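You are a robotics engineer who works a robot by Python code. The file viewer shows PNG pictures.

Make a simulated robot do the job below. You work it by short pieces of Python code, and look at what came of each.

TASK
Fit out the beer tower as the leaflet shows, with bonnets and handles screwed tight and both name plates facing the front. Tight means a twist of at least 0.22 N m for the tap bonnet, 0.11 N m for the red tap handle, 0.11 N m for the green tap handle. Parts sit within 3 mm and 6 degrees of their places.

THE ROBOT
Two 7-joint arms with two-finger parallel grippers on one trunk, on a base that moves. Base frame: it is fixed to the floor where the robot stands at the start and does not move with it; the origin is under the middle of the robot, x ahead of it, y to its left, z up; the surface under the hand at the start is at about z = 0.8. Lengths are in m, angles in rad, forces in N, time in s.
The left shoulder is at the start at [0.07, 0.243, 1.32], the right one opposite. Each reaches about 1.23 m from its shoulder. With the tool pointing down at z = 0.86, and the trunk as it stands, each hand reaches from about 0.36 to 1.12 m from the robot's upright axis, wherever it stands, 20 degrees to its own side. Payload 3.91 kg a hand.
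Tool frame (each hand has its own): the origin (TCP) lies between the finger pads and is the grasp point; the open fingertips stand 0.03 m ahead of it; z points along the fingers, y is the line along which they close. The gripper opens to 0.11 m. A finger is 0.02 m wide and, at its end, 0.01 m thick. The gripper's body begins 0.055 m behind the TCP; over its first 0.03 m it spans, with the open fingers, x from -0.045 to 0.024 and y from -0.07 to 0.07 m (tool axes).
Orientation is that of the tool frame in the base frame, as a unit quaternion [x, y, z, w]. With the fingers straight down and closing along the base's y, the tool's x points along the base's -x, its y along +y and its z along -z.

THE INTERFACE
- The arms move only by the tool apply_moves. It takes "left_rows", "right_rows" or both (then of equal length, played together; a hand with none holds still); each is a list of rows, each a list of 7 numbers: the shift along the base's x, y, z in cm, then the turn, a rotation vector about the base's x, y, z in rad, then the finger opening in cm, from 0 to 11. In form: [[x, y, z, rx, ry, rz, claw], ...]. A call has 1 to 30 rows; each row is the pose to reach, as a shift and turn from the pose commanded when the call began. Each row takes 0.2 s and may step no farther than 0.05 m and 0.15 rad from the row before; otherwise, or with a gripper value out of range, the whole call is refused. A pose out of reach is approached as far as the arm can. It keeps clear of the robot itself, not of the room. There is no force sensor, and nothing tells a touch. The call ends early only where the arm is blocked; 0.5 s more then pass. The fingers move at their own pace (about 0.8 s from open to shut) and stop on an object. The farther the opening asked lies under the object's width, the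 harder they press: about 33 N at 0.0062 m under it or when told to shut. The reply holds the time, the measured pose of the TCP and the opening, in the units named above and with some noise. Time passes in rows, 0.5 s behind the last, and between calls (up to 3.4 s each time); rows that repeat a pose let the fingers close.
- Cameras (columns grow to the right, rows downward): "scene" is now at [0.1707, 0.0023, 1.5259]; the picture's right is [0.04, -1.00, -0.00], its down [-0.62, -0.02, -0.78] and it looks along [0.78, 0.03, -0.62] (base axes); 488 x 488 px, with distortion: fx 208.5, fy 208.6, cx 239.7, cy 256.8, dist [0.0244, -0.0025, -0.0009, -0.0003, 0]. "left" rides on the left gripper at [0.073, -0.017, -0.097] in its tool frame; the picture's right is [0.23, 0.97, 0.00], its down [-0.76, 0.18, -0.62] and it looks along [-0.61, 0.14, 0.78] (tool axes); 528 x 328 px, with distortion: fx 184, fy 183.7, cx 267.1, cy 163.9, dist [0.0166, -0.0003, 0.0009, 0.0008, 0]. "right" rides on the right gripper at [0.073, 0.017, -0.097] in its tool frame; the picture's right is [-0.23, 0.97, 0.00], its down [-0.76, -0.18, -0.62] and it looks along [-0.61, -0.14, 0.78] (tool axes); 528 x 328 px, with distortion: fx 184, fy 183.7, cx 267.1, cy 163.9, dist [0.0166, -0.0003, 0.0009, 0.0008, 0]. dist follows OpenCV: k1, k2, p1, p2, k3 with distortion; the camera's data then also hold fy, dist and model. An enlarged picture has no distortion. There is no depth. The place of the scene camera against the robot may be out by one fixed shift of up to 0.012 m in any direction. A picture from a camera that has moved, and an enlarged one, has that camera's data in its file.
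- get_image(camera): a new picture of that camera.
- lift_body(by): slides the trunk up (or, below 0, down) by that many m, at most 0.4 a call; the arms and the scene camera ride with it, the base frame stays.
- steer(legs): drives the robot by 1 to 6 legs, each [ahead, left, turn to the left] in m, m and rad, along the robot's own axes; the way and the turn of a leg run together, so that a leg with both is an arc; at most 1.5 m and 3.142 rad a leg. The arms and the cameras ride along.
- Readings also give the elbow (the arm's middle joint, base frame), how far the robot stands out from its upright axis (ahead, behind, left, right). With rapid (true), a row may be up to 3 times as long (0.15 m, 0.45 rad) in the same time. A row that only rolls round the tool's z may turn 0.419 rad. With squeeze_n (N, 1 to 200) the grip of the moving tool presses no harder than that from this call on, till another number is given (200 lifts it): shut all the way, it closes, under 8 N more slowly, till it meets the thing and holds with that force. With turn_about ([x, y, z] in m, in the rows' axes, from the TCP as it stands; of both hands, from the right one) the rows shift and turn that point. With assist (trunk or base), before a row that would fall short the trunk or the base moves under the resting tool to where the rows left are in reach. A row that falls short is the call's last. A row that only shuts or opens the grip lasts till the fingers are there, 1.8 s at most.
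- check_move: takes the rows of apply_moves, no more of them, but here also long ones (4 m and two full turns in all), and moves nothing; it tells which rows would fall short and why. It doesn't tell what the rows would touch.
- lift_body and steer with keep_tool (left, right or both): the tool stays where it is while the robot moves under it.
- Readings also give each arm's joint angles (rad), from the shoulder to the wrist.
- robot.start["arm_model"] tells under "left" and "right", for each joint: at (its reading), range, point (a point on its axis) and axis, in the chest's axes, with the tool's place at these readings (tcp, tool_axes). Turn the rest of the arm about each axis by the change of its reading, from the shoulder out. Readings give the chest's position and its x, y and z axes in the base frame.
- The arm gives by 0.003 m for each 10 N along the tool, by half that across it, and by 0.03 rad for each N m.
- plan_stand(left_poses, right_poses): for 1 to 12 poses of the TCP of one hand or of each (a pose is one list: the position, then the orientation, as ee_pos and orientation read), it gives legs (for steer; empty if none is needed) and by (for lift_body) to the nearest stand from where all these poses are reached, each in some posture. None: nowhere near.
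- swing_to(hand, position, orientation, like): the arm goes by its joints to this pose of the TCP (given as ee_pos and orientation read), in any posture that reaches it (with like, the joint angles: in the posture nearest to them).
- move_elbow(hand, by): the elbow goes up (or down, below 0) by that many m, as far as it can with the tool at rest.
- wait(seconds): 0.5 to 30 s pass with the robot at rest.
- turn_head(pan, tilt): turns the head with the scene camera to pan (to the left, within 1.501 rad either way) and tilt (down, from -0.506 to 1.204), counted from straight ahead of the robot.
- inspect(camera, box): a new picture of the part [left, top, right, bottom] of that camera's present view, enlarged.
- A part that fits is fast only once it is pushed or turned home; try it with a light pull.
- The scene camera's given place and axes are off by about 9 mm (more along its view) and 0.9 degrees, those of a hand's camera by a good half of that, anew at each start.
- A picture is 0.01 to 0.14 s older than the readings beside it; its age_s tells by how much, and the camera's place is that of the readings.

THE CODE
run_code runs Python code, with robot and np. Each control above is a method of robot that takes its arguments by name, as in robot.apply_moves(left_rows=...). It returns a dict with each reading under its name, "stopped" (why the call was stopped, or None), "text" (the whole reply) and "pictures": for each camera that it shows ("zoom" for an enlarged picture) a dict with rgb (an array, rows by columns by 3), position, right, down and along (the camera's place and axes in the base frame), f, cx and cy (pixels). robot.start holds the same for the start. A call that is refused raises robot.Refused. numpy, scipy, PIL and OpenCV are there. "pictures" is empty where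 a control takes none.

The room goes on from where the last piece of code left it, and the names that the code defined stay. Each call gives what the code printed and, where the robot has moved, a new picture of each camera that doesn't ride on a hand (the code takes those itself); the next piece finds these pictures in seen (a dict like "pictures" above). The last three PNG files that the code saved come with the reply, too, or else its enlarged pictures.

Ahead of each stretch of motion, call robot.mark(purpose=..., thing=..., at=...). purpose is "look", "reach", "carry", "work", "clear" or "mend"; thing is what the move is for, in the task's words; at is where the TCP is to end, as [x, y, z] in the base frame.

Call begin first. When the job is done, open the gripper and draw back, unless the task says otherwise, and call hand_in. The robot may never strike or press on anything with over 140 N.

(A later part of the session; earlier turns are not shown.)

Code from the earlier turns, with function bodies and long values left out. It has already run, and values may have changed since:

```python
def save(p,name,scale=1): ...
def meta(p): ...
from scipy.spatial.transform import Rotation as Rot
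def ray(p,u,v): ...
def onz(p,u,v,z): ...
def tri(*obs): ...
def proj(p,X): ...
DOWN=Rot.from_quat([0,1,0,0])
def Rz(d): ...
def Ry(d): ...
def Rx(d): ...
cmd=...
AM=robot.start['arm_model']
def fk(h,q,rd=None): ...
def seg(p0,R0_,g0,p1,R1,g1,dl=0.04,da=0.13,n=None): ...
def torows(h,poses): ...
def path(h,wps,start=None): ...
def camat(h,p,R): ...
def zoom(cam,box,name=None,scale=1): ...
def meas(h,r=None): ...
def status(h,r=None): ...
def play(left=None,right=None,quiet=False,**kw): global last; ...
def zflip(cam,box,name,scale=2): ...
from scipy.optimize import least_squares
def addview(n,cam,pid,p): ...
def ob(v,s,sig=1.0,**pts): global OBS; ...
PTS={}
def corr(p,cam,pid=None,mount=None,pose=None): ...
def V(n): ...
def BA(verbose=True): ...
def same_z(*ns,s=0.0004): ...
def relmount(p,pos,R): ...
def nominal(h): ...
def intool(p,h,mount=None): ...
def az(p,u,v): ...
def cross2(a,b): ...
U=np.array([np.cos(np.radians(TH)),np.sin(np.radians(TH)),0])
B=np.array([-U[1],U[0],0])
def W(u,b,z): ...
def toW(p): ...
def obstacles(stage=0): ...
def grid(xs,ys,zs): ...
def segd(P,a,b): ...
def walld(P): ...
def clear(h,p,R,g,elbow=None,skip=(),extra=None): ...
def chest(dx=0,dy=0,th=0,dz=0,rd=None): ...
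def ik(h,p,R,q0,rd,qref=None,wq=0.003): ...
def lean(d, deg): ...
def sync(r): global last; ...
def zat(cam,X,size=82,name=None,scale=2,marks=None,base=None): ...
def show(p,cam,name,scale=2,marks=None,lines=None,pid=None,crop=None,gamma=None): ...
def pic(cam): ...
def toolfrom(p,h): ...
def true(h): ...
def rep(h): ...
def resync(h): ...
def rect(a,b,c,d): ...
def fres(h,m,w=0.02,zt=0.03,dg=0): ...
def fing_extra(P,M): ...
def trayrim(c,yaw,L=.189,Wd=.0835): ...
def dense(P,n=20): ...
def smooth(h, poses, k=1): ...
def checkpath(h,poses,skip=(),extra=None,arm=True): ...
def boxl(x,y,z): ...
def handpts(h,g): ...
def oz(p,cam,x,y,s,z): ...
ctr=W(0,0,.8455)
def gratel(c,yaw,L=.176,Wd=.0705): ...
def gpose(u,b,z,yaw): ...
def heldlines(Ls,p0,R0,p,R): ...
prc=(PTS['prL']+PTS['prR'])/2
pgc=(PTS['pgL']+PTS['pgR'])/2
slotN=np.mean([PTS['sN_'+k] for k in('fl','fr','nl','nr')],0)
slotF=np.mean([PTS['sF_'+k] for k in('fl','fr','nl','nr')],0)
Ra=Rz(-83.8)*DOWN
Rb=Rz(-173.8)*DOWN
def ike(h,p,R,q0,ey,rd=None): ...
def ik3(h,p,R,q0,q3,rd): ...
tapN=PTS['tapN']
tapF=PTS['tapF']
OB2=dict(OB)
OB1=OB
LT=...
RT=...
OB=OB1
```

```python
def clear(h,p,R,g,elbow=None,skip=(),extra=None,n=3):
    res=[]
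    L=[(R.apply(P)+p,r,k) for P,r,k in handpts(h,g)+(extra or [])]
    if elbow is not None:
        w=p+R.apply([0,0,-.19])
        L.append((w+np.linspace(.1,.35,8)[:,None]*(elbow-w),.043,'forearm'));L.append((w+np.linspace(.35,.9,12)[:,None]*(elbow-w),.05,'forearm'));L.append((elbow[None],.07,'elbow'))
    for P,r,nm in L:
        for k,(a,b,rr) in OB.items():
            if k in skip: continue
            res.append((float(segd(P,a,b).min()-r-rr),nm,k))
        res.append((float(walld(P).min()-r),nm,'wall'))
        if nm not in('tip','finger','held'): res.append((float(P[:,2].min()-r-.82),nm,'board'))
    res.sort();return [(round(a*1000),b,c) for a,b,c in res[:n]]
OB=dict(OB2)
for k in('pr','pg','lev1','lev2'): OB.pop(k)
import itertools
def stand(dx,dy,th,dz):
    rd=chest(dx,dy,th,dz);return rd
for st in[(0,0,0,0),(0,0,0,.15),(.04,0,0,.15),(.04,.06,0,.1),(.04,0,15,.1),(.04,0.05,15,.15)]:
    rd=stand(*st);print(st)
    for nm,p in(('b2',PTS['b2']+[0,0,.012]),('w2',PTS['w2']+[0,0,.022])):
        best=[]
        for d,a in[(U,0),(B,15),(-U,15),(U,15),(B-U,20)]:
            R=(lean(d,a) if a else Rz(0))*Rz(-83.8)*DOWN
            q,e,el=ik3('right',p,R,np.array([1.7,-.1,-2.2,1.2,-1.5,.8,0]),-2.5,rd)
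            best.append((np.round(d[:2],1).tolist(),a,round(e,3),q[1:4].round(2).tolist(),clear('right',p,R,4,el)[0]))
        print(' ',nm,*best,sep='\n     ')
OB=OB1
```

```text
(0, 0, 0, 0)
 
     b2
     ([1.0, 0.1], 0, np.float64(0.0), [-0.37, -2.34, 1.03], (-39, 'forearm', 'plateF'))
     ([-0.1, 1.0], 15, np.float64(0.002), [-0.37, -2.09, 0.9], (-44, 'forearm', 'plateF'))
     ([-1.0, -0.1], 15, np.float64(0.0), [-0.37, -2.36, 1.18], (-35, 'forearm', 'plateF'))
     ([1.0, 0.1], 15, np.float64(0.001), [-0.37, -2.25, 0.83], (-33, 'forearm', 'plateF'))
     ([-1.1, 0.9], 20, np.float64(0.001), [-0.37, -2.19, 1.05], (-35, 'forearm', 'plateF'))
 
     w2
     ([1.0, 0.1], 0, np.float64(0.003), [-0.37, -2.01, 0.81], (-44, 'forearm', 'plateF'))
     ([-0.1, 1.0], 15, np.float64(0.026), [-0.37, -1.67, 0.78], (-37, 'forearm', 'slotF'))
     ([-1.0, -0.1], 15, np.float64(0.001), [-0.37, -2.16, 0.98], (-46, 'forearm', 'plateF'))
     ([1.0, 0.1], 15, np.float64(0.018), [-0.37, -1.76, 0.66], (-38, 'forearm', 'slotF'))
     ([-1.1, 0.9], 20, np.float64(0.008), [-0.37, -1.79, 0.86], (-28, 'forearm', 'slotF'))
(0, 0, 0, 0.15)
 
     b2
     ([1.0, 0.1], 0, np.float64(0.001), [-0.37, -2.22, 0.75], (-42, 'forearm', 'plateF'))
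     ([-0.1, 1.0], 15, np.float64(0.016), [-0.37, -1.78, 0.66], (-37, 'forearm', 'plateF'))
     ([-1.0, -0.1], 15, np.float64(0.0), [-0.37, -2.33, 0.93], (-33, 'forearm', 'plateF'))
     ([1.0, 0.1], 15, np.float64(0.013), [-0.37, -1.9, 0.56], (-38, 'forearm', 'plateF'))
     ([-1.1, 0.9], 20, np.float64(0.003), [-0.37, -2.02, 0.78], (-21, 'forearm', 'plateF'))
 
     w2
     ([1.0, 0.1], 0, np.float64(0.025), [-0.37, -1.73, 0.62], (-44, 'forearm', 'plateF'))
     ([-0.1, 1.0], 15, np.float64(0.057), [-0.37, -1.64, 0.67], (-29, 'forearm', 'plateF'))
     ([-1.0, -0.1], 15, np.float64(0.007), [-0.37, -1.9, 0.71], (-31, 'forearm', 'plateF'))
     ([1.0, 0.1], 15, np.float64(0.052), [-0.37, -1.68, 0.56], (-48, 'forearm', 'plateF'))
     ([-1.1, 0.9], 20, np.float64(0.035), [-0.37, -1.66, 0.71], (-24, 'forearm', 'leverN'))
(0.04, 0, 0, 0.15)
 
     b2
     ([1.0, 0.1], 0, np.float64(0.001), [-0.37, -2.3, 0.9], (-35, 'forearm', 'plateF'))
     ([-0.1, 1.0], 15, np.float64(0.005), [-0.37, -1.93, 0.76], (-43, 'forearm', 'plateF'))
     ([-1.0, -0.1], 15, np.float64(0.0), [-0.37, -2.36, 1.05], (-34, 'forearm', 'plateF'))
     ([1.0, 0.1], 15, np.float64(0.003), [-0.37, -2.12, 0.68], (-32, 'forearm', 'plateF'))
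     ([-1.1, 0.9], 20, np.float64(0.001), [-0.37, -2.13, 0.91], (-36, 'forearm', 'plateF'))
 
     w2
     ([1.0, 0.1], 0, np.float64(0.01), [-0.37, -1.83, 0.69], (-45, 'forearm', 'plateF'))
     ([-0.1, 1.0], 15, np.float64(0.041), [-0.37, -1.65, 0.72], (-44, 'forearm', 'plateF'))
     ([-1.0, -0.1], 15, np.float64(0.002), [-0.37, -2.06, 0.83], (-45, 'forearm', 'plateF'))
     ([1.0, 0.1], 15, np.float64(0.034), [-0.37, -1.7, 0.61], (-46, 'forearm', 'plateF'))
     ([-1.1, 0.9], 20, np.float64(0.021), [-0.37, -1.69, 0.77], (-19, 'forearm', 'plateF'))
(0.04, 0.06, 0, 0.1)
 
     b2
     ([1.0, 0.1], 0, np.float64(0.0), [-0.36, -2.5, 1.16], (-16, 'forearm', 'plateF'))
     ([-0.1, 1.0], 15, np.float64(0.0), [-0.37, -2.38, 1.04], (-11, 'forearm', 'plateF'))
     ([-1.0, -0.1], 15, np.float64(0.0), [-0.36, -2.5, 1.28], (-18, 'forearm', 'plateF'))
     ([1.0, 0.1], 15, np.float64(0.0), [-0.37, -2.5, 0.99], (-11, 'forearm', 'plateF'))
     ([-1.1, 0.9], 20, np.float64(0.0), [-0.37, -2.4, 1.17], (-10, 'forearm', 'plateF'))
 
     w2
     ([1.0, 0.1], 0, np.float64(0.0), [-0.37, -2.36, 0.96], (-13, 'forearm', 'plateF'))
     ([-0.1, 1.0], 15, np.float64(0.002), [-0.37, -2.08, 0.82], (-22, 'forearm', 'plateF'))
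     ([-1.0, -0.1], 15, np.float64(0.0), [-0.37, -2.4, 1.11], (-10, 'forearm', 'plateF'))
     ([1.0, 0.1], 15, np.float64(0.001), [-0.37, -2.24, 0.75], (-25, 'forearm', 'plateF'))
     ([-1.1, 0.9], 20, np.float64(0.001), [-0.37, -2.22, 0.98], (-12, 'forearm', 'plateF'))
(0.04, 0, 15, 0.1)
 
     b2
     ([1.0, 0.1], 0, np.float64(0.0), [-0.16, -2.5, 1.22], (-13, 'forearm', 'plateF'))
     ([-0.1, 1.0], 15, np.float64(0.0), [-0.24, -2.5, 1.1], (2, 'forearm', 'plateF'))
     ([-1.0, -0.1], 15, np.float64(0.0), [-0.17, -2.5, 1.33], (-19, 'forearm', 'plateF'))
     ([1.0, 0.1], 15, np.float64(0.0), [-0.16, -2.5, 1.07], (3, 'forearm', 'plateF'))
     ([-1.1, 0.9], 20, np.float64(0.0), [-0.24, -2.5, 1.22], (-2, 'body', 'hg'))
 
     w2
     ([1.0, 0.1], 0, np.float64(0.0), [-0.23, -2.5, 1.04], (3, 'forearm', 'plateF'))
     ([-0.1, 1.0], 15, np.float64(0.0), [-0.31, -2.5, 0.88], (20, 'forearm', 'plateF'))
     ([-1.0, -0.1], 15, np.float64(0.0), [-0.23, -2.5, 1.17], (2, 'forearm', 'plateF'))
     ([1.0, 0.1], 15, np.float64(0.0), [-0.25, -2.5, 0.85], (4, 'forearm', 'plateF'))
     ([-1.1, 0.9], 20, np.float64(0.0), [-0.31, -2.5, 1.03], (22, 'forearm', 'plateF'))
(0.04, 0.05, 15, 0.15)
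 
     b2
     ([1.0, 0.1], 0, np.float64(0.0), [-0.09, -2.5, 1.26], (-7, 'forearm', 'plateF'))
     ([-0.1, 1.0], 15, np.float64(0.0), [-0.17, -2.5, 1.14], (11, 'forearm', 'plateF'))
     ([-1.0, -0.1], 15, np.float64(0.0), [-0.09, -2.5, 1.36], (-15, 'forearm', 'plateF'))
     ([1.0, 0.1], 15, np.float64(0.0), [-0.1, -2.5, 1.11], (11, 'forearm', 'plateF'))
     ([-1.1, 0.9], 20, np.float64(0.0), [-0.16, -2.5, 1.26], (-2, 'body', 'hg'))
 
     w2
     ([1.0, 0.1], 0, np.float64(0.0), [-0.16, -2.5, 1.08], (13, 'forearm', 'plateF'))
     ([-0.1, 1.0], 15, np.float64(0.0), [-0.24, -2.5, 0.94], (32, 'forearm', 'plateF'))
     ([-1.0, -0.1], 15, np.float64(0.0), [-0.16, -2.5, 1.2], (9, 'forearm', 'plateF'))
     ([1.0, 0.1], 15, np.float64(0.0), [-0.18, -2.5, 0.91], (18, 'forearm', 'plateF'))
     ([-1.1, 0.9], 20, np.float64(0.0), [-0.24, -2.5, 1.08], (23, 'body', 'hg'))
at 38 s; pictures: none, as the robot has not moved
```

```python
def stand(dx,dy,th,dz):
    rd=chest(0,0,th,dz);c=rd['chest position'];ax=np.array([0.12,0,0])
    rd['chest position']=Rz(th).apply(c-ax)+ax+[dx,dy,0];return rd
OB=dict(OB2)
for k in('pr','pg'): OB.pop(k)
def ev(h,p,R,rd,q0,q3,skip=()):
    q,e,el=ik3(h,p,R,q0,q3,rd);c=[c for c in clear(h,p,R,4,el,skip,n=60) if c[1] in('forearm','elbow','ball','flange')]
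    return f"e{e*1000:.0f} q2={q[1]:.2f} q3={q[2]:.2f} q7={q[6]:.1f} {c[0] if c else ''}"
qL=np.array([2.1,.2,2.4,2,.8,.8,0]);qR=np.array([1.7,.3,-2.2,1.8,-1.5,.8,1])
for st in[(0,0,-25,0),(0,-.05,-20,0),(0,-.1,-15,0),(0,-.15,-10,0),(0,-.22,0,0),(-.03,0,-30,0)]:
    rd=stand(*st);print(st)
    for nm,p,R in[('b2',PTS['b2']+[0,0,.012],Ra),('b2 lean',PTS['b2']+[0,0,.012],lean(B,15)*Ra),('w2',PTS['w2']+[0,0,.022],Ra),('hr',PTS['hr']+[0,0,.005],lean(B,15)*Ra),('pg',pgc+[0,0,.012],Ra),('slotF',slotF+[0,0,.08],Rb),('tapF',tapF+[0,0,.025],Rb),('tapN hi',tapN+[0,0,.14],Rb)]:
        print('   L',nm,ev('left',p,R,rd,qL,2.48))
    for nm,p,R in RT[1:]: print('   R',nm,ev('right',p,R,rd,qR,-2.48))
OB=OB1
```

```text
(0, 0, -25, 0)
   L b2 e0 q2=0.22 q3=2.48 q7=0.2 (11, 'forearm', 'plateF')
   L b2 lean e0 q2=0.33 q3=2.48 q7=0.1 (49, 'forearm', 'plateF')
   L w2 e0 q2=0.33 q3=2.48 q7=0.3 (54, 'forearm', 'plateF')
   L hr e0 q2=0.31 q3=2.48 q7=-0.0 (29, 'flange', 'bar')
   L pg e0 q2=0.22 q3=2.48 q7=-0.5 (30, 'forearm', 'plateN')
   L slotF e0 q2=-0.01 q3=2.48 q7=-0.7 (108, 'flange', 'plateF')
   L tapF e0 q2=-0.26 q3=2.48 q7=-0.9 (48, 'flange', 'leverF')
   L tapN hi e0 q2=-0.37 q3=2.51 q7=-0.8 (163, 'flange', 'leverN')
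   R w1 e0 q2=-0.20 q3=-2.48 q7=1.1 (34, 'forearm', 'leaf')
   R b1 e0 q2=-0.16 q3=-2.48 q7=1.3 (70, 'forearm', 'leaf')
   R tapF e1 q2=-0.37 q3=-1.98 q7=1.0 (103, 'flange', 'leverF')
   R tapN e1 q2=-0.37 q3=-2.04 q7=1.2 (48, 'flange', 'leverN')
(0, -0.05, -20, 0)
   L b2 e0 q2=0.18 q3=2.48 q7=0.2 (8, 'forearm', 'plateF')
   L b2 lean e0 q2=0.29 q3=2.48 q7=0.2 (43, 'forearm', 'plateF')
   L w2 e0 q2=0.28 q3=2.48 q7=0.3 (47, 'forearm', 'plateF')
   L hr e0 q2=0.26 q3=2.48 q7=0.0 (29, 'flange', 'bar')
   L pg e0 q2=0.21 q3=2.48 q7=-0.5 (31, 'forearm', 'plateN')
   L slotF e0 q2=-0.04 q3=2.48 q7=-0.8 (108, 'flange', 'plateF')
   L tapF e0 q2=-0.27 q3=2.48 q7=-1.0 (48, 'flange', 'leverF')
   L tapN hi e0 q2=-0.37 q3=2.50 q7=-0.8 (163, 'flange', 'leverN')
   R w1 e0 q2=-0.19 q3=-2.48 q7=1.2 (30, 'forearm', 'leaf')
   R b1 e0 q2=-0.17 q3=-2.48 q7=1.4 (66, 'forearm', 'leaf')
   R tapF e1 q2=-0.37 q3=-2.00 q7=1.1 (103, 'flange', 'leverF')
   R tapN e1 q2=-0.37 q3=-2.04 q7=1.3 (48, 'flange', 'leverN')
(0, -0.1, -15, 0)
   L b2 e0 q2=0.15 q3=2.48 q7=0.3 (3, 'forearm', 'plateF')
   L b2 lean e0 q2=0.25 q3=2.48 q7=0.2 (36, 'forearm', 'plateF')
   L w2 e0 q2=0.24 q3=2.48 q7=0.4 (39, 'forearm', 'plateF')
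   L hr e0 q2=0.22 q3=2.48 q7=0.0 (29, 'flange', 'bar')
   L pg e0 q2=0.19 q3=2.48 q7=-0.4 (30, 'forearm', 'plateN')
   L slotF e0 q2=-0.07 q3=2.48 q7=-0.8 (108, 'flange', 'plateF')
   L tapF e0 q2=-0.29 q3=2.48 q7=-1.0 (48, 'flange', 'leverF')
   L tapN hi e0 q2=-0.37 q3=2.49 q7=-0.9 (163, 'flange', 'leverN')
   R w1 e0 q2=-0.18 q3=-2.48 q7=1.3 (27, 'forearm', 'leaf')
   R b1 e0 q2=-0.17 q3=-2.48 q7=1.5 (63, 'forearm', 'leaf')
   R tapF e1 q2=-0.37 q3=-2.03 q7=1.1 (103, 'flange', 'leverF')
   R tapN e1 q2=-0.37 q3=-2.05 q7=1.3 (48, 'flange', 'leverN')
(0, -0.15, -10, 0)
   L b2 e0 q2=0.12 q3=2.48 q7=0.3 (-1, 'forearm', 'plateF')
   L b2 lean e0 q2=0.21 q3=2.48 q7=0.2 (30, 'forearm', 'plateF')
   L w2 e0 q2=0.21 q3=2.48 q7=0.4 (31, 'forearm', 'plateF')
   L hr e0 q2=0.17 q3=2.48 q7=0.1 (29, 'flange', 'bar')
   L pg e0 q2=0.16 q3=2.48 q7=-0.3 (29, 'forearm', 'plateN')
   L slotF e0 q2=-0.09 q3=2.48 q7=-0.9 (108, 'flange', 'plateF')
   L tapF e0 q2=-0.30 q3=2.48 q7=-1.0 (48, 'flange', 'leverF')
   L tapN hi e0 q2=-0.37 q3=2.48 q7=-1.0 (163, 'flange', 'leverN')
   R w1 e0 q2=-0.17 q3=-2.48 q7=1.4 (25, 'forearm', 'leaf')
   R b1 e0 q2=-0.17 q3=-2.48 q7=1.6 (60, 'forearm', 'leaf')
   R tapF e1 q2=-0.37 q3=-2.06 q7=1.1 (103, 'flange', 'leverF')
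   R tapN e1 q2=-0.37 q3=-2.07 q7=1.4 (48, 'flange', 'leverN')
(0, -0.22, 0, 0)
   L b2 e0 q2=0.01 q3=2.48 q7=0.4 (-9, 'forearm', 'plateF')
   L b2 lean e0 q2=0.10 q3=2.48 q7=0.3 (18, 'forearm', 'plateF')
   L w2 e0 q2=0.10 q3=2.48 q7=0.5 (17, 'forearm', 'plateF')
   L hr e0 q2=0.04 q3=2.48 q7=0.2 (29, 'flange', 'bar')
   L pg e0 q2=0.02 q3=2.48 q7=-0.1 (23, 'forearm', 'plateN')
   L slotF e0 q2=-0.21 q3=2.48 q7=-1.0 (108, 'flange', 'plateF')
   L tapF e0 q2=-0.37 q3=2.51 q7=-1.0 (48, 'flange', 'leverF')
   L tapN hi e10 q2=-0.37 q3=2.54 q7=-1.0 (163, 'flange', 'leverN')
   R w1 e0 q2=-0.08 q3=-2.48 q7=1.5 (21, 'forearm', 'leaf')
   R b1 e0 q2=-0.10 q3=-2.48 q7=1.7 (54, 'forearm', 'leaf')
   R tapF e0 q2=-0.37 q3=-2.24 q7=1.1 (103, 'flange', 'leverF')
   R tapN e0 q2=-0.37 q3=-2.19 q7=1.3 (48, 'flange', 'leverN')
(-0.03, 0, -30, 0)
   L b2 e0 q2=0.38 q3=2.48 q7=0.3 (18, 'forearm', 'plateF')
   L b2 lean e0 q2=0.50 q3=2.48 q7=0.2 (53, 'flange', 'hg')
   L w2 e0 q2=0.49 q3=2.48 q7=0.4 (62, 'forearm', 'plateF')
   L hr e0 q2=0.56 q3=2.48 q7=0.1 (29, 'flange', 'bar')
   L pg e0 q2=0.52 q3=2.48 q7=-0.8 (32, 'flange', 'bar')
   L slotF e0 q2=0.21 q3=2.48 q7=-0.3 (108, 'flange', 'plateF')
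   L tapF e0 q2=-0.07 q3=2.48 q7=-0.8 (48, 'flange', 'leverF')
   L tapN hi e0 q2=-0.19 q3=2.48 q7=-0.6 (163, 'flange', 'leverN')
   R w1 e0 q2=-0.32 q3=-2.48 q7=0.9 (39, 'forearm', 'leaf')
   R b1 e0 q2=-0.28 q3=-2.48 q7=1.1 (76, 'forearm', 'leaf')
   R tapF e14 q2=-0.37 q3=-1.62 q7=1.1 (103, 'flange', 'leverF')
   R tapN e1 q2=-0.37 q3=-1.87 q7=1.2 (48, 'flange', 'leverN')
at 38 s; pictures: none, as the robot has not moved
```

```python
resync('right')
def emu(st):
    ax=np.array([0.1205,0,0]);Ri=Rz(-st[2])
    return lambda p,R,**k:dict(p=Ri.apply(np.array(p)-ax-[st[0],st[1],0])+ax,R=Ri*R,dl=.08,da=.3,**k)
R6=Rz(6.2)*DOWN;R186=Rz(186.2)*DOWN
for st in[(0,-.05,-22),(0,-.03,-25),(0,-.08,-22),(0,-.05,-27)]:
    E=emu(st);print(st)
    seqL=[E(PTS['b2']+[0,.02,.25],R6),E(PTS['b2']+[0,0,.012],R6),E(PTS['b2']+[0,.02,.3],R6),E(tapF+[0,0,.1],R6),E(tapF+[0,0,.025],R6),E(tapF+[0,0,.17],R6),E(tapN+[0,0,.17],R6),E(tapN+[0,0,.12],R6)]
    ps=path('left',seqL);print(' L',len(ps),robot.check_move(left_rows=torows('left',ps))['text'])
    seqR=[E(PTS['lev1']+[0,0,.08],R186),E(PTS['lev1']+[0,0,.01],R186),E(PTS['lev1']+[0,0,.25],R186),E(tapF+[0,0,.12],R186),E(tapF+[0,0,.06],R186),E(tapN+[0,0,.1],R186),E(tapN+[0,0,.02],R186),E(PTS['w1']+[0,0,.2],R186),E(PTS['w1']+[0,0,.02],R186)]
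    ps=path('right',seqR);print(' R',len(ps),robot.check_move(right_rows=torows('right',ps))['text'])
```

```text
(0, -0.05, -22)
 L 19 left hand would fall short: row 13 (row 13: the arm would meet the robot's body; short by 0.011 m and 0.0 rad; another posture of the arm reaches the last pose; with assist the robot looks for a place from which the rows are in reach)
 R 25 right hand would fall short: row 13, 14, 15, 16, 17, 18, 19, 20 (row 13: the arm would meet the other arm; short by 0.017 m and 0.0 rad; another posture of the arm reaches the last pose; with assist the robot looks for a place from which the rows are in reach)
(0, -0.03, -25)
 L 20 every row is in reach
 R 25 right hand would fall short: row 13, 14, 15, 16, 17, 18, 19 (row 13: the arm would meet the other arm; short by 0.034 m and 0.0 rad; another posture of the arm reaches the last pose; with assist the robot looks for a place from which the rows are in reach)
(0, -0.08, -22)
 L 20 every row is in reach
 R 25 right hand would fall short: row 13, 14, 15, 16, 17, 18, 19, 20 (row 13: the arm would meet the other arm; short by 0.055 m and 0.0 rad; another posture of the arm reaches the last pose; with assist the robot looks for a place from which the rows are in reach)
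(0, -0.05, -27)
 L 20 every row is in reach
 R 25 right hand would fall short: row 12, 13, 14, 15, 16, 17, 18, 19, 20 (row 12: the arm would meet the other arm; short by 0.018 m and 0.0 rad; another posture of the arm reaches the last pose; with assist the robot looks for a place from which the rows are in reach)
at 38 s; pictures: scene
```

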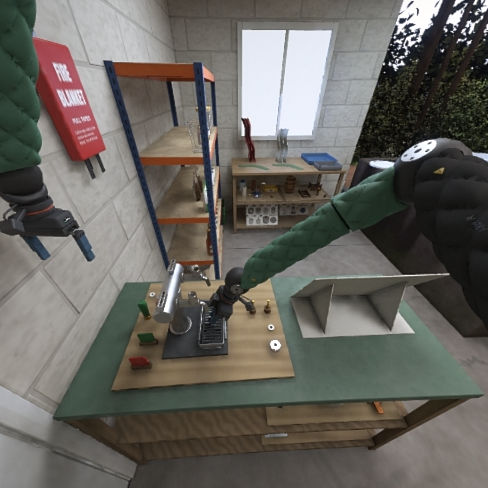

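```python
c=cmd['right'];p0=c['p'].copy()
wp=[dict(p=p0-c['R'].apply([0,0,.035]),dl=.02),dict(p=W(0,-.09,.97),g=3.0),dict(p=[.80,-.01,1.18],R=Rz(158)*DOWN)]
ps=smooth('right',path('right',wp));checkpath('right',ps)
robot.mark(purpose='clear',thing='drip grate',at=[.80,-.01,1.18])
r=play(right=ps);rep('right')
G3=zat('scene',W(0,0,.845),82);show(G3,'scene','a.png',2,lines=gratel(W(0,0,.8425),6.2)+[dense(trayrim(ctr,6.2,.189,.0845))],gamma=.7)
```

```text
rows 15 clear [(26, 'body', 'sp2N', 0), (27, 'body', 'sp2F', 0), (28, 'box', 'sp2N', 0), (62, 'finger', 'sp2N', 3), (63, 'finger', 'sp2F', 3), (64, 'tip', 'sp2N', 3)] q_end [ 2.11  0.45 -2.09  1.95 -1.19  1.17  1.68] elbow [ 0.64 -0.45  1.55]
t=41.5 right p=[ 0.7998 -0.0098  1.1795] err_mm=[-0.2  0.2 -0.5] rerr_deg=[ 0.43 -0.2   0.1 ] gap=0.03 q=[2.101, 0.452, -2.086, 1.958, -1.215, 1.164, 1.693] stopped=None
right true [ 0.7983 -0.0086  1.1794] true-cmd [-1.7  1.4 -0.6] [ 0.3  -0.27  0.08] read-true [ 1.5 -1.2  0.1] elbow [0.6308, -0.4481, 1.5583] [(169, 'tip', 'tapF'), (176, 'tip', 'sp1F'), (176, 'tip', 'sp2F')]
at 42 s; pictures: scene, a.png
```

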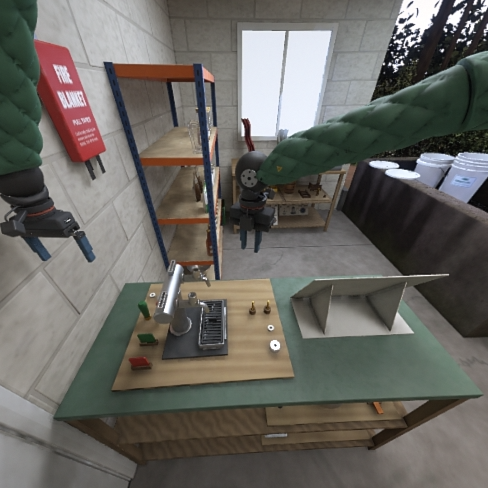

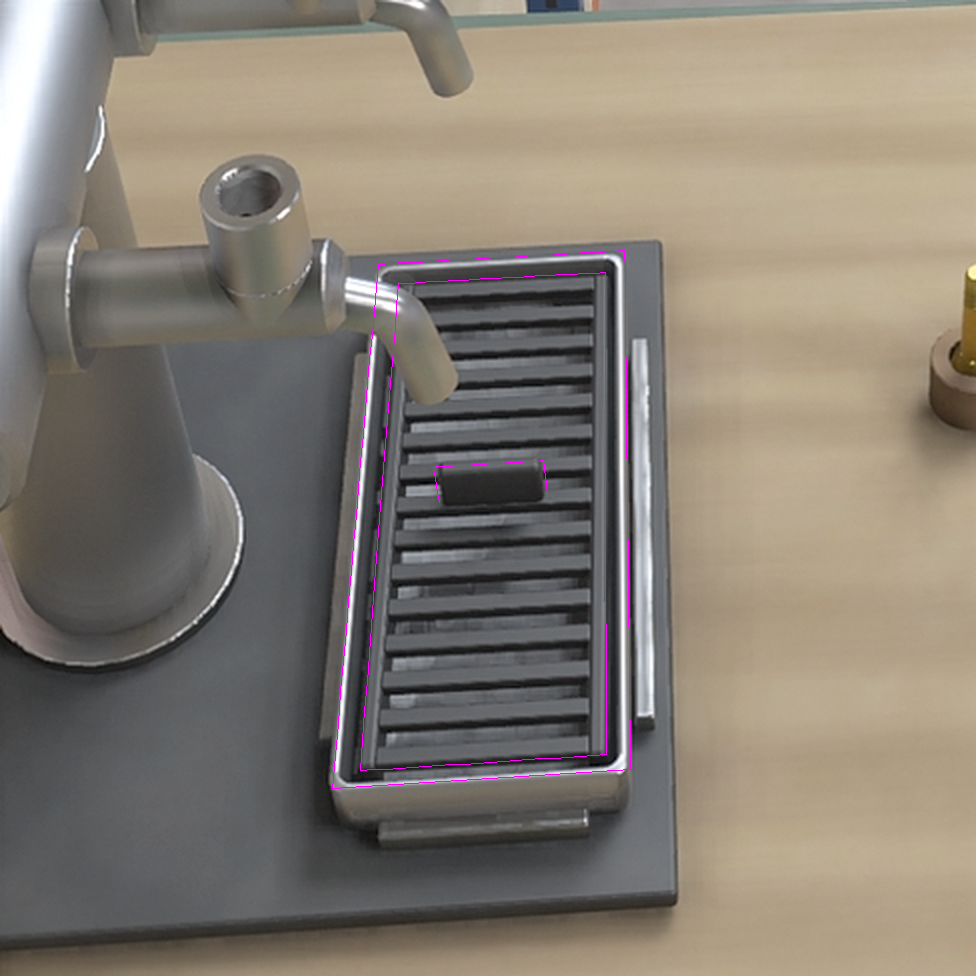

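```python
robot.mark(purpose='reach',thing='green name plate',at=(pgc+[0,0,.012]).tolist())
r=robot.steer(legs=[[0.02,-0.06,-0.436]]);print(r['text']);last=r
r=robot.turn_head(pan=0.72,tilt=0.75);last=r
for h in cmd: resync(h);rep(h)
T5=zat('scene',W(0,.06,.98),90,'a.png',2,list(PTS))
T6=pic('left');show(T6,'left','b.png',2,list(PTS))
```

```text
t: 43.8
left_ee_pos: [0.8717, 0.1083, 1.189]
left_orientation: [0.221, 0.975, 0.001, -0.001]
left_finger_gap: 0.1104
left_joint angles: [2.492, -0.204, 2.461, 2.126, -2.311, -0.757, -1.159]
left_elbow: [0.5679, -0.1022, 1.7265]
right_ee_pos: [0.7357, -0.3631, 1.1806]
right_orientation: [0.916, -0.402, 0.002, -0.003]
right_finger_gap: 0.03
right_joint angles: [2.101, 0.45, -2.086, 1.955, -1.213, 1.168, 1.693]
right_elbow: [0.3919, -0.6858, 1.5569]
trunk travel left (down, up): [-0.766, 0.174]
robot x, y, heading: [0.1231, -0.0601, -0.445]
stands out: [0.769, 0.27, 0.545, 0.541]
chest position: [0.1366, -0.0672, 1.3191]
chest axes: [[0.9025, -0.4306, -0.0096], [0.4306, 0.9025, 0.001], [0.0082, -0.005, 1.0]]
head pan, tilt: [0.037, 0.661]
left true [0.8731 0.1098 1.1879] true-cmd [0. 0. 0.] [0. 0. 0.] read-true [-1.8  0.4  1. ] elbow [0.5675, -0.0972, 1.7269] [(125, 'tip', 'tapF'), (130, 'tip', 'slotF'), (138, 'tip', 'bar')]
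right true [ 0.7369 -0.3608  1.1799] true-cmd [0. 0. 0.] [0. 0. 0.] read-true [0.  0.2 0. ] elbow [0.3919, -0.6858, 1.5569] [(81, 'tip', 'leaf'), (118, 'finger', 'leaf'), (163, 'body', 'leaf')]
at 45 s; pictures: scene, a.png, b.png
```

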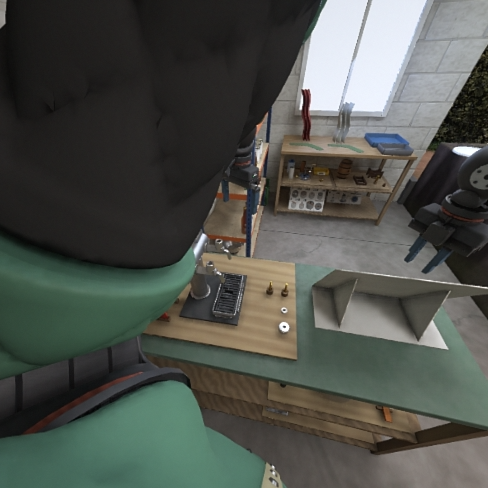

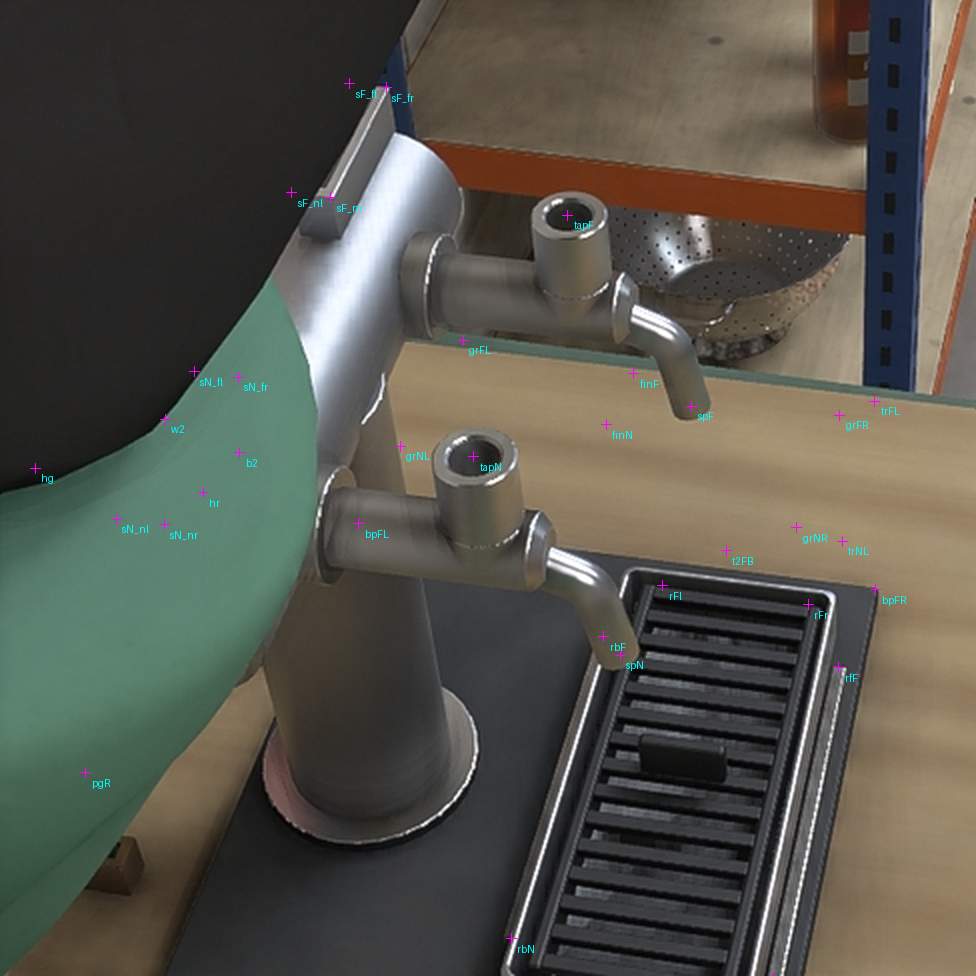

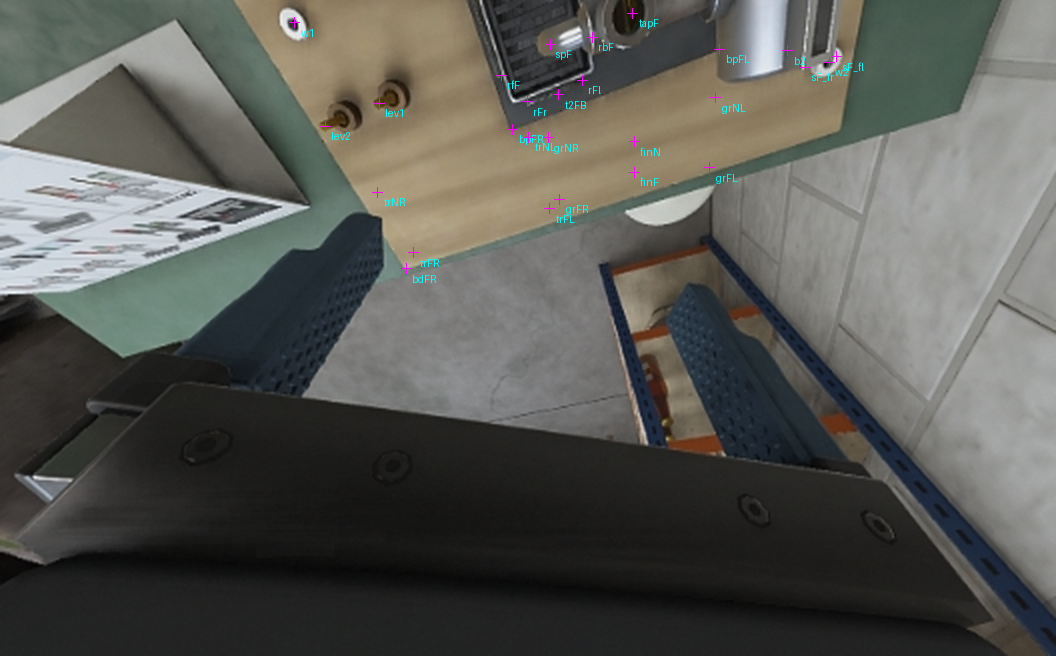

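```python
T7=zoom('left',[250,0,350,62]);show(T7,'left','a.png',2,marks=['tapF','rFl','rFr'],gamma=.7)
T8=zoom('left',[130,0,270,87]);show(T8,'left','b.png',2,marks=['w1','lev1','lev2','bpFR'],gamma=.8)
T9=zoom('left',[350,0,438,55]);show(T9,'left','c.png',2,marks=['sF_fl','sF_fr','w2'],gamma=.8)
```

```text
at 45 s; pictures: a.png, b.png, c.png
```

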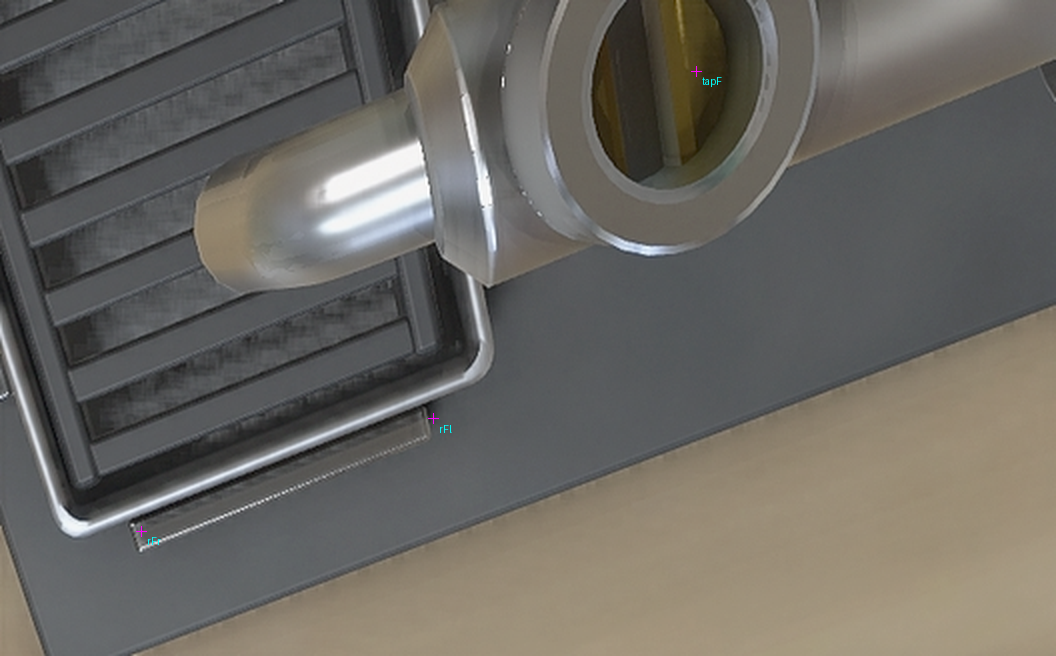

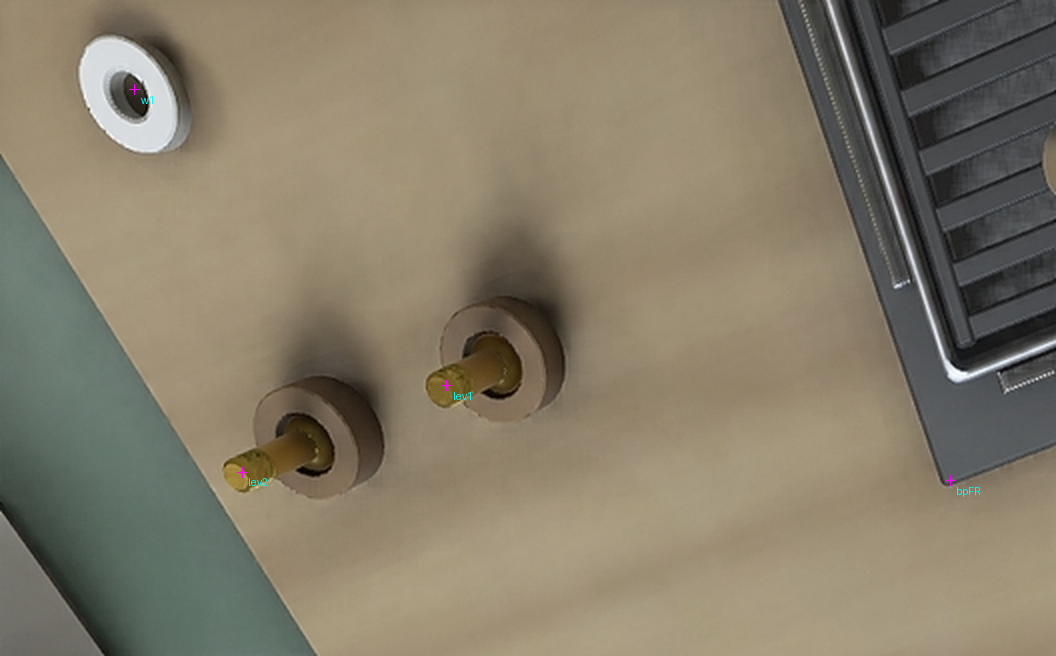

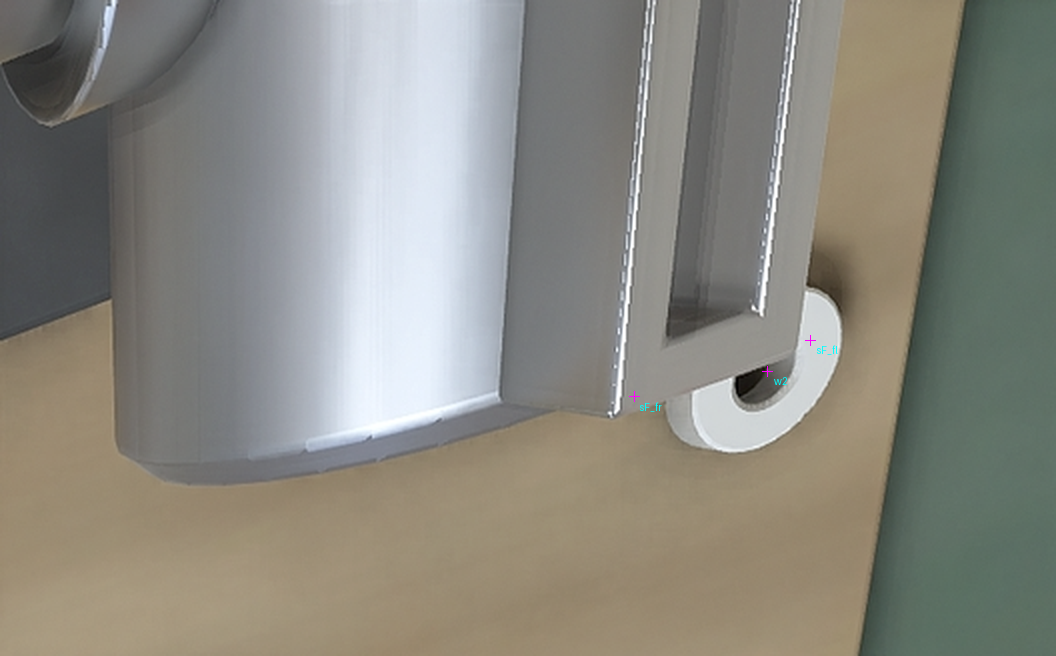

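```python
for n in('T7','T8','T9'): addview(n,'left','l2',globals()[n])
addview('T5','scene','s5',T5)
ob('T7',2,2,tapF=(680,78),rFl=(428,423),rFr=(136,537))
ob('T8',2,1,w1=(129,94),lev1=(442,389),lev2=(237,476),bpFR=(944,485),rfF=(901,285))
ob('T9',2,2,sF_fr=(614,416),sF_fl=(798,352),w2=(768,374))
ob('T5',2,1,tapF=(569,215),tapN=(476,458),sF_fr=(387,88),sF_nr=(331,198),bpFR=(877,589),rfF=(840,668))
BA(verbose=['w2','b2','hr','hg','prL','prR','pgL','pgR','tapF','tapN','lev1','lev2','w1','b1'])
def chest(dx=0,dy=0,th=0,dz=0,rd=None):
    rd=rd or last;C=np.array(rd['chest axes']).T;c=np.array(rd['chest position'])
    return {'chest axes':(Rz(th).as_matrix()@C).T,'chest position':c+C@[.012,0,-.007]+[dx,dy,dz]}
prc=(PTS['prL']+PTS['prR'])/2;pgc=(PTS['pgL']+PTS['pgR'])/2
q0=np.array(last['left_joint angles']);rd=chest();print(fk('left',q0,rd)[0])
pre=pgc+0.01*B+[0,0,.29]
q1,e,el=ik3('left',pre,Ra,np.array([2.3,.2,2.4,2.1,.8,.6,0]),2.46,rd);print(q1,e,el)
for t in np.linspace(0,1,11):
    p,Rm,J=fk('left',q0+(q1-q0)*t,rd);print(p.round(3),Rm[:,2].round(2),J[3].round(2),clear('left',p,Rot.from_matrix(Rm),11,J[3]))
```

```text
rms 0.4524346512057552 bad [('ZR2', 'grNR', [2.3, 2.5])]
scene [ 1.8 -0.5 11.6] [-0.14 -0.17 -0.12] sd [1.5 1.9 1.6] [0.09 0.1  0.07]
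left [-1.8 -1.4  7.6] [-0.36  0.17  0.01] sd [0.3 1.2 1.4] [0.1  0.1  0.07]
right [-5.6  2.   5.7] [ 0.53 -0.06 -0.1 ] sd [0.2 1.2 1.4] [0.07 0.07 0.06]
l0 [-0.4  0.6 -0. ] [0.   0.02 0.02]
l1 [0.7 0.2 0.5] [ 0.02 -0.04  0.01]
l2 [-0.2  1.1 -0.7] [0.02 0.01 0.  ]
r0 [0.9 0.1 0.2] [-0.02  0.01 -0.04]
r1 [-0.4 -0.3  0.1] [-0.01 -0.02 -0.01]
r2 [-0.7 -0.2  0.1] [-0.    0.01  0.04]
r3 [ 0.9 -0.9 -0.2] [-0.02  0.01  0.02]
r4 [-0.6 -0.6  0.1] [0.   0.01 0.02]
s0 [ 0.3 -0.1 -0.1] [0.01 0.   0.01]
s1 [-0.2  0.  -0.1] [-0.01 -0.01 -0.01]
s2 [-0.1 -0.   0. ] [-0.02 -0.01  0.01]
s3 [-0.  -0.1  0.1] [-0.    0.01 -0.01]
s4 [ 0.1  0.  -0. ] [ 0.  0. -0.]
s5 [-0.   0.2  0. ] [0.01 0.01 0.  ]
b1 [ 0.6767 -0.1043  0.8329] [0.7 0.6 1.9]
b2 [0.8716 0.3584 0.8327] [0.8 0.7 1.8]
hg [0.7802 0.3831 0.9062] [0.8 0.6 2. ]
hr [0.7875 0.3179 0.904 ] [1.  1.1 2.7]
lev1 [ 0.8246 -0.0285  0.8764] [0.5 0.5 1.8]
lev2 [ 0.8311 -0.0883  0.8765] [0.6 0.5 1.8]
pgL [0.6718 0.3616 0.8773] [1.4 1.  2.8]
pgR [0.6776 0.3129 0.8758] [1.3 1.  2.7]
prL [0.5935 0.3534 0.8757] [1.  0.9 2.4]
prR [0.5983 0.3046 0.876 ] [0.9 0.9 2.3]
tapF [0.8073 0.1688 1.0537] [0.5 0.5 1.8]
tapN [0.6982 0.1569 1.0536] [0.7 0.6 1.8]
w1 [ 0.7516 -0.0965  0.8199] [0.6 0.5 1.8]
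w2 [0.8924 0.407  0.8202] [0.8 0.8 1.7]
[0.8726 0.1117 1.1869]
[2.9371 0.2826 2.1803 2.4274 0.0245 0.3667 1.1121] 0.00035061242542324577 [0.4934 0.2327 1.8093]
[0.873 0.112 1.187] [ 0.01 -0.   -1.  ] [ 0.58 -0.1   1.72] [(123, 'tip', 'tapF'), (128, 'tip', 'slotF'), (136, 'tip', 'bar')]
[0.895 0.136 1.202] [ 0.2  -0.06 -0.98] [ 0.58 -0.07  1.74] [(123, 'tip', 'slotF'), (135, 'tip', 'tapF'), (135, 'tip', 'bar')]
[0.91  0.172 1.219] [ 0.37 -0.04 -0.93] [ 0.57 -0.04  1.76] [(120, 'tip', 'slotF'), (133, 'tip', 'bar'), (144, 'tip', 'tapF')]
[0.913 0.216 1.234] [ 0.49  0.03 -0.87] [ 0.56 -0.01  1.77] [(119, 'tip', 'slotF'), (133, 'tip', 'bar'), (146, 'finger', 'slotF')]
[0.903 0.264 1.243] [ 0.54  0.13 -0.83] [0.56 0.03 1.78] [(120, 'tip', 'slotF'), (133, 'tip', 'bar'), (146, 'finger', 'slotF')]
[0.879 0.31  1.244] [ 0.52  0.24 -0.82] [0.55 0.06 1.79] [(123, 'tip', 'slotF'), (135, 'tip', 'bar'), (148, 'finger', 'slotF')]
[0.844 0.347 1.236] [ 0.45  0.32 -0.84] [0.54 0.1  1.8 ] [(126, 'tip', 'slotF'), (134, 'tip', 'bar'), (148, 'finger', 'slotF')]
[0.801 0.371 1.221] [ 0.33  0.34 -0.88] [0.53 0.13 1.81] [(128, 'tip', 'slotF'), (134, 'tip', 'bar'), (149, 'finger', 'slotF')]
[0.754 0.379 1.202] [ 0.2   0.29 -0.93] [0.52 0.16 1.81] [(129, 'tip', 'slotF'), (133, 'tip', 'bar'), (142, 'tip', 'wall')]
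[0.711 0.37  1.182] [ 0.08  0.18 -0.98] [0.5  0.2  1.81] [(128, 'tip', 'slotF'), (130, 'tip', 'bar'), (130, 'cam', 'wall')]
[0.674 0.347 1.166] [-0.  0. -1.] [0.49 0.23 1.81] [(121, 'tip', 'bar'), (123, 'tip', 'slotN'), (128, 'tip', 'slotF')]
at 45 s; pictures: none, as the robot has not moved
```

```python
def ikq(h,p,R,q0,j,val,rd=None):
    rd=rd or chest();lo,hi=np.array(AM[h]['range']).T
    def f(q):
        t,Rt,J=fk(h,q,rd);return np.r_[t-p,0.3*Rot.from_matrix(Rt@R.as_matrix().T).as_rotvec(),0.02*(q[j]-val)]
    s=least_squares(f,np.clip(q0,lo+.031,hi-.031),bounds=(lo+.03,hi-.03))
    return s.x,np.linalg.norm(s.fun[:6]),fk(h,s.x,rd)[2][3]
pre=pgc+0.012*B+[0,0,.275]
for v in(2.3,2.5,2.7,2.85):
    q1,e,el=ikq('left',pre,Ra,np.array([2.5,.2,2.2,2.3,.8,.5,0]),0,v);print(q1.round(2),round(e,4),el.round(2))
q1,e,el=ikq('left',pre,Ra,np.array([2.5,.2,2.2,2.3,.8,.5,0]),0,2.65)
r=robot.swing_to(hand='left',position=pre.tolist(),orientation=Ra.as_quat().tolist(),like=q1.tolist());print(r['text']);last=r
resync('left');rep('left')
K0=pic('left');show(K0,'left','a.png',2,list(PTS),gamma=.8)
```

```text
[ 2.3  -0.02  1.93  2.43  1.23  0.84 -0.02] 0.0 [ 0.69 -0.03  1.66]
[2.5  0.06 2.03 2.43 1.06 0.63 0.13] 0.0 [0.64 0.04 1.73]
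[2.7  0.17 2.11 2.43 0.74 0.44 0.42] 0.0 [0.58 0.13 1.78]
[2.85 0.27 2.16 2.43 0.29 0.35 0.85] 0.0 [0.53 0.21 1.8 ]
t: 51.4
left_ee_pos: [0.6735, 0.3493, 1.1515]
left_orientation: [0.666, 0.746, -0.001, -0.002]
left_finger_gap: 0.1104
left_joint angles: [2.642, 0.145, 2.1, 2.429, 0.869, 0.48, 0.311]
left_elbow: [0.5833, 0.1087, 1.7758]
right_ee_pos: [0.7366, -0.3608, 1.1796]
right_orientation: [0.916, -0.401, 0.002, -0.001]
right_finger_gap: 0.03
right_joint angles: [2.1, 0.45, -2.087, 1.951, -1.213, 1.168, 1.689]
right_elbow: [0.3948, -0.686, 1.5568]
trunk travel left (down, up): [-0.766, 0.174]
robot x, y, heading: [0.1232, -0.0599, -0.445]
stands out: [0.769, 0.27, 0.684, 0.537]
chest position: [0.1358, -0.0644, 1.3204]
chest axes: [[0.9028, -0.43, -0.0082], [0.43, 0.9028, -0.0014], [0.008, -0.0023, 1.0]]
head pan, tilt: [0.721, 0.75]
left true [0.6743 0.3485 1.1508] true-cmd [0. 0. 0.] [0. 0. 0.] read-true [-0.8  0.8  0.7] elbow [0.5833, 0.1087, 1.7758] [(111, 'tip', 'bar'), (115, 'tip', 'slotN'), (120, 'tip', 'slotF')]
at 51 s; pictures: scene, a.png
```

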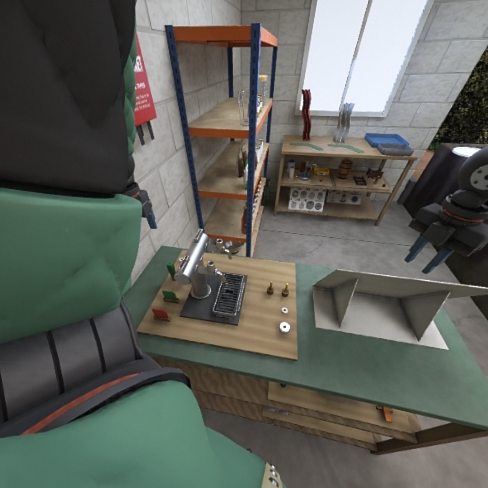

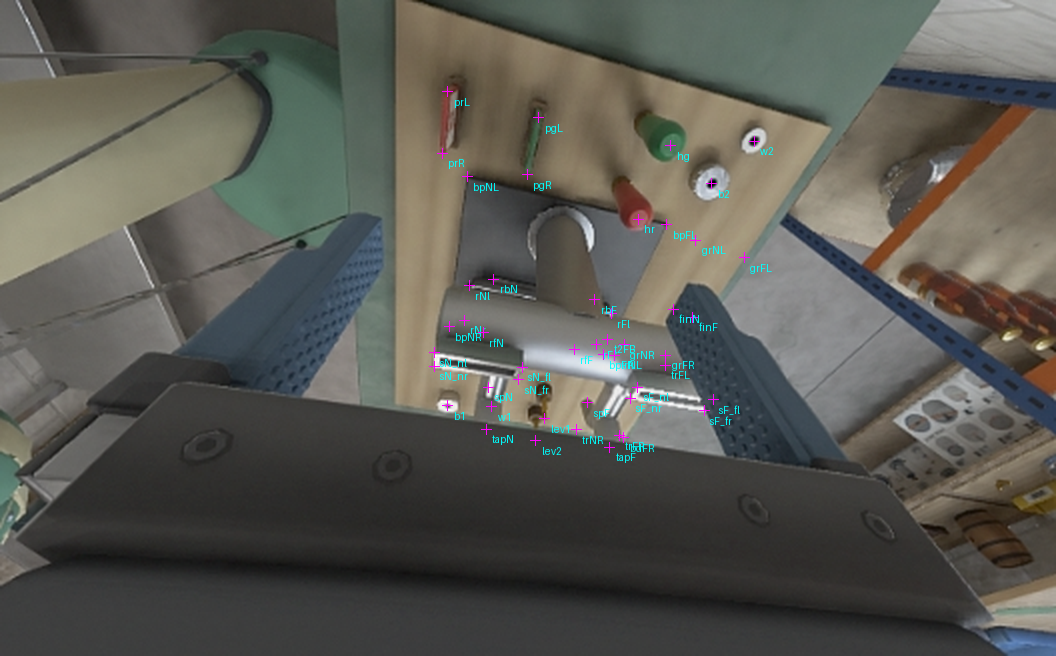

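```python
K1=zoom('left',[205,33,293,95]);show(K1,'left','a.png',2,marks=['prL','prR','pgL','pgR','bpNL'],gamma=.7)
K2=zoom('left',[295,50,395,122]);show(K2,'left','b.png',2,marks=['hr','hg','b2','w2','bpFL'],gamma=.8)
K3=zat('scene',[.68,.29,.95],100);show(K3,'scene','c.png',2,marks=[k for k in PTS if k[0] in 'sph' or k[:3]=='tap'],gamma=.7)
```

```text
at 51 s; pictures: a.png, b.png, c.png
```

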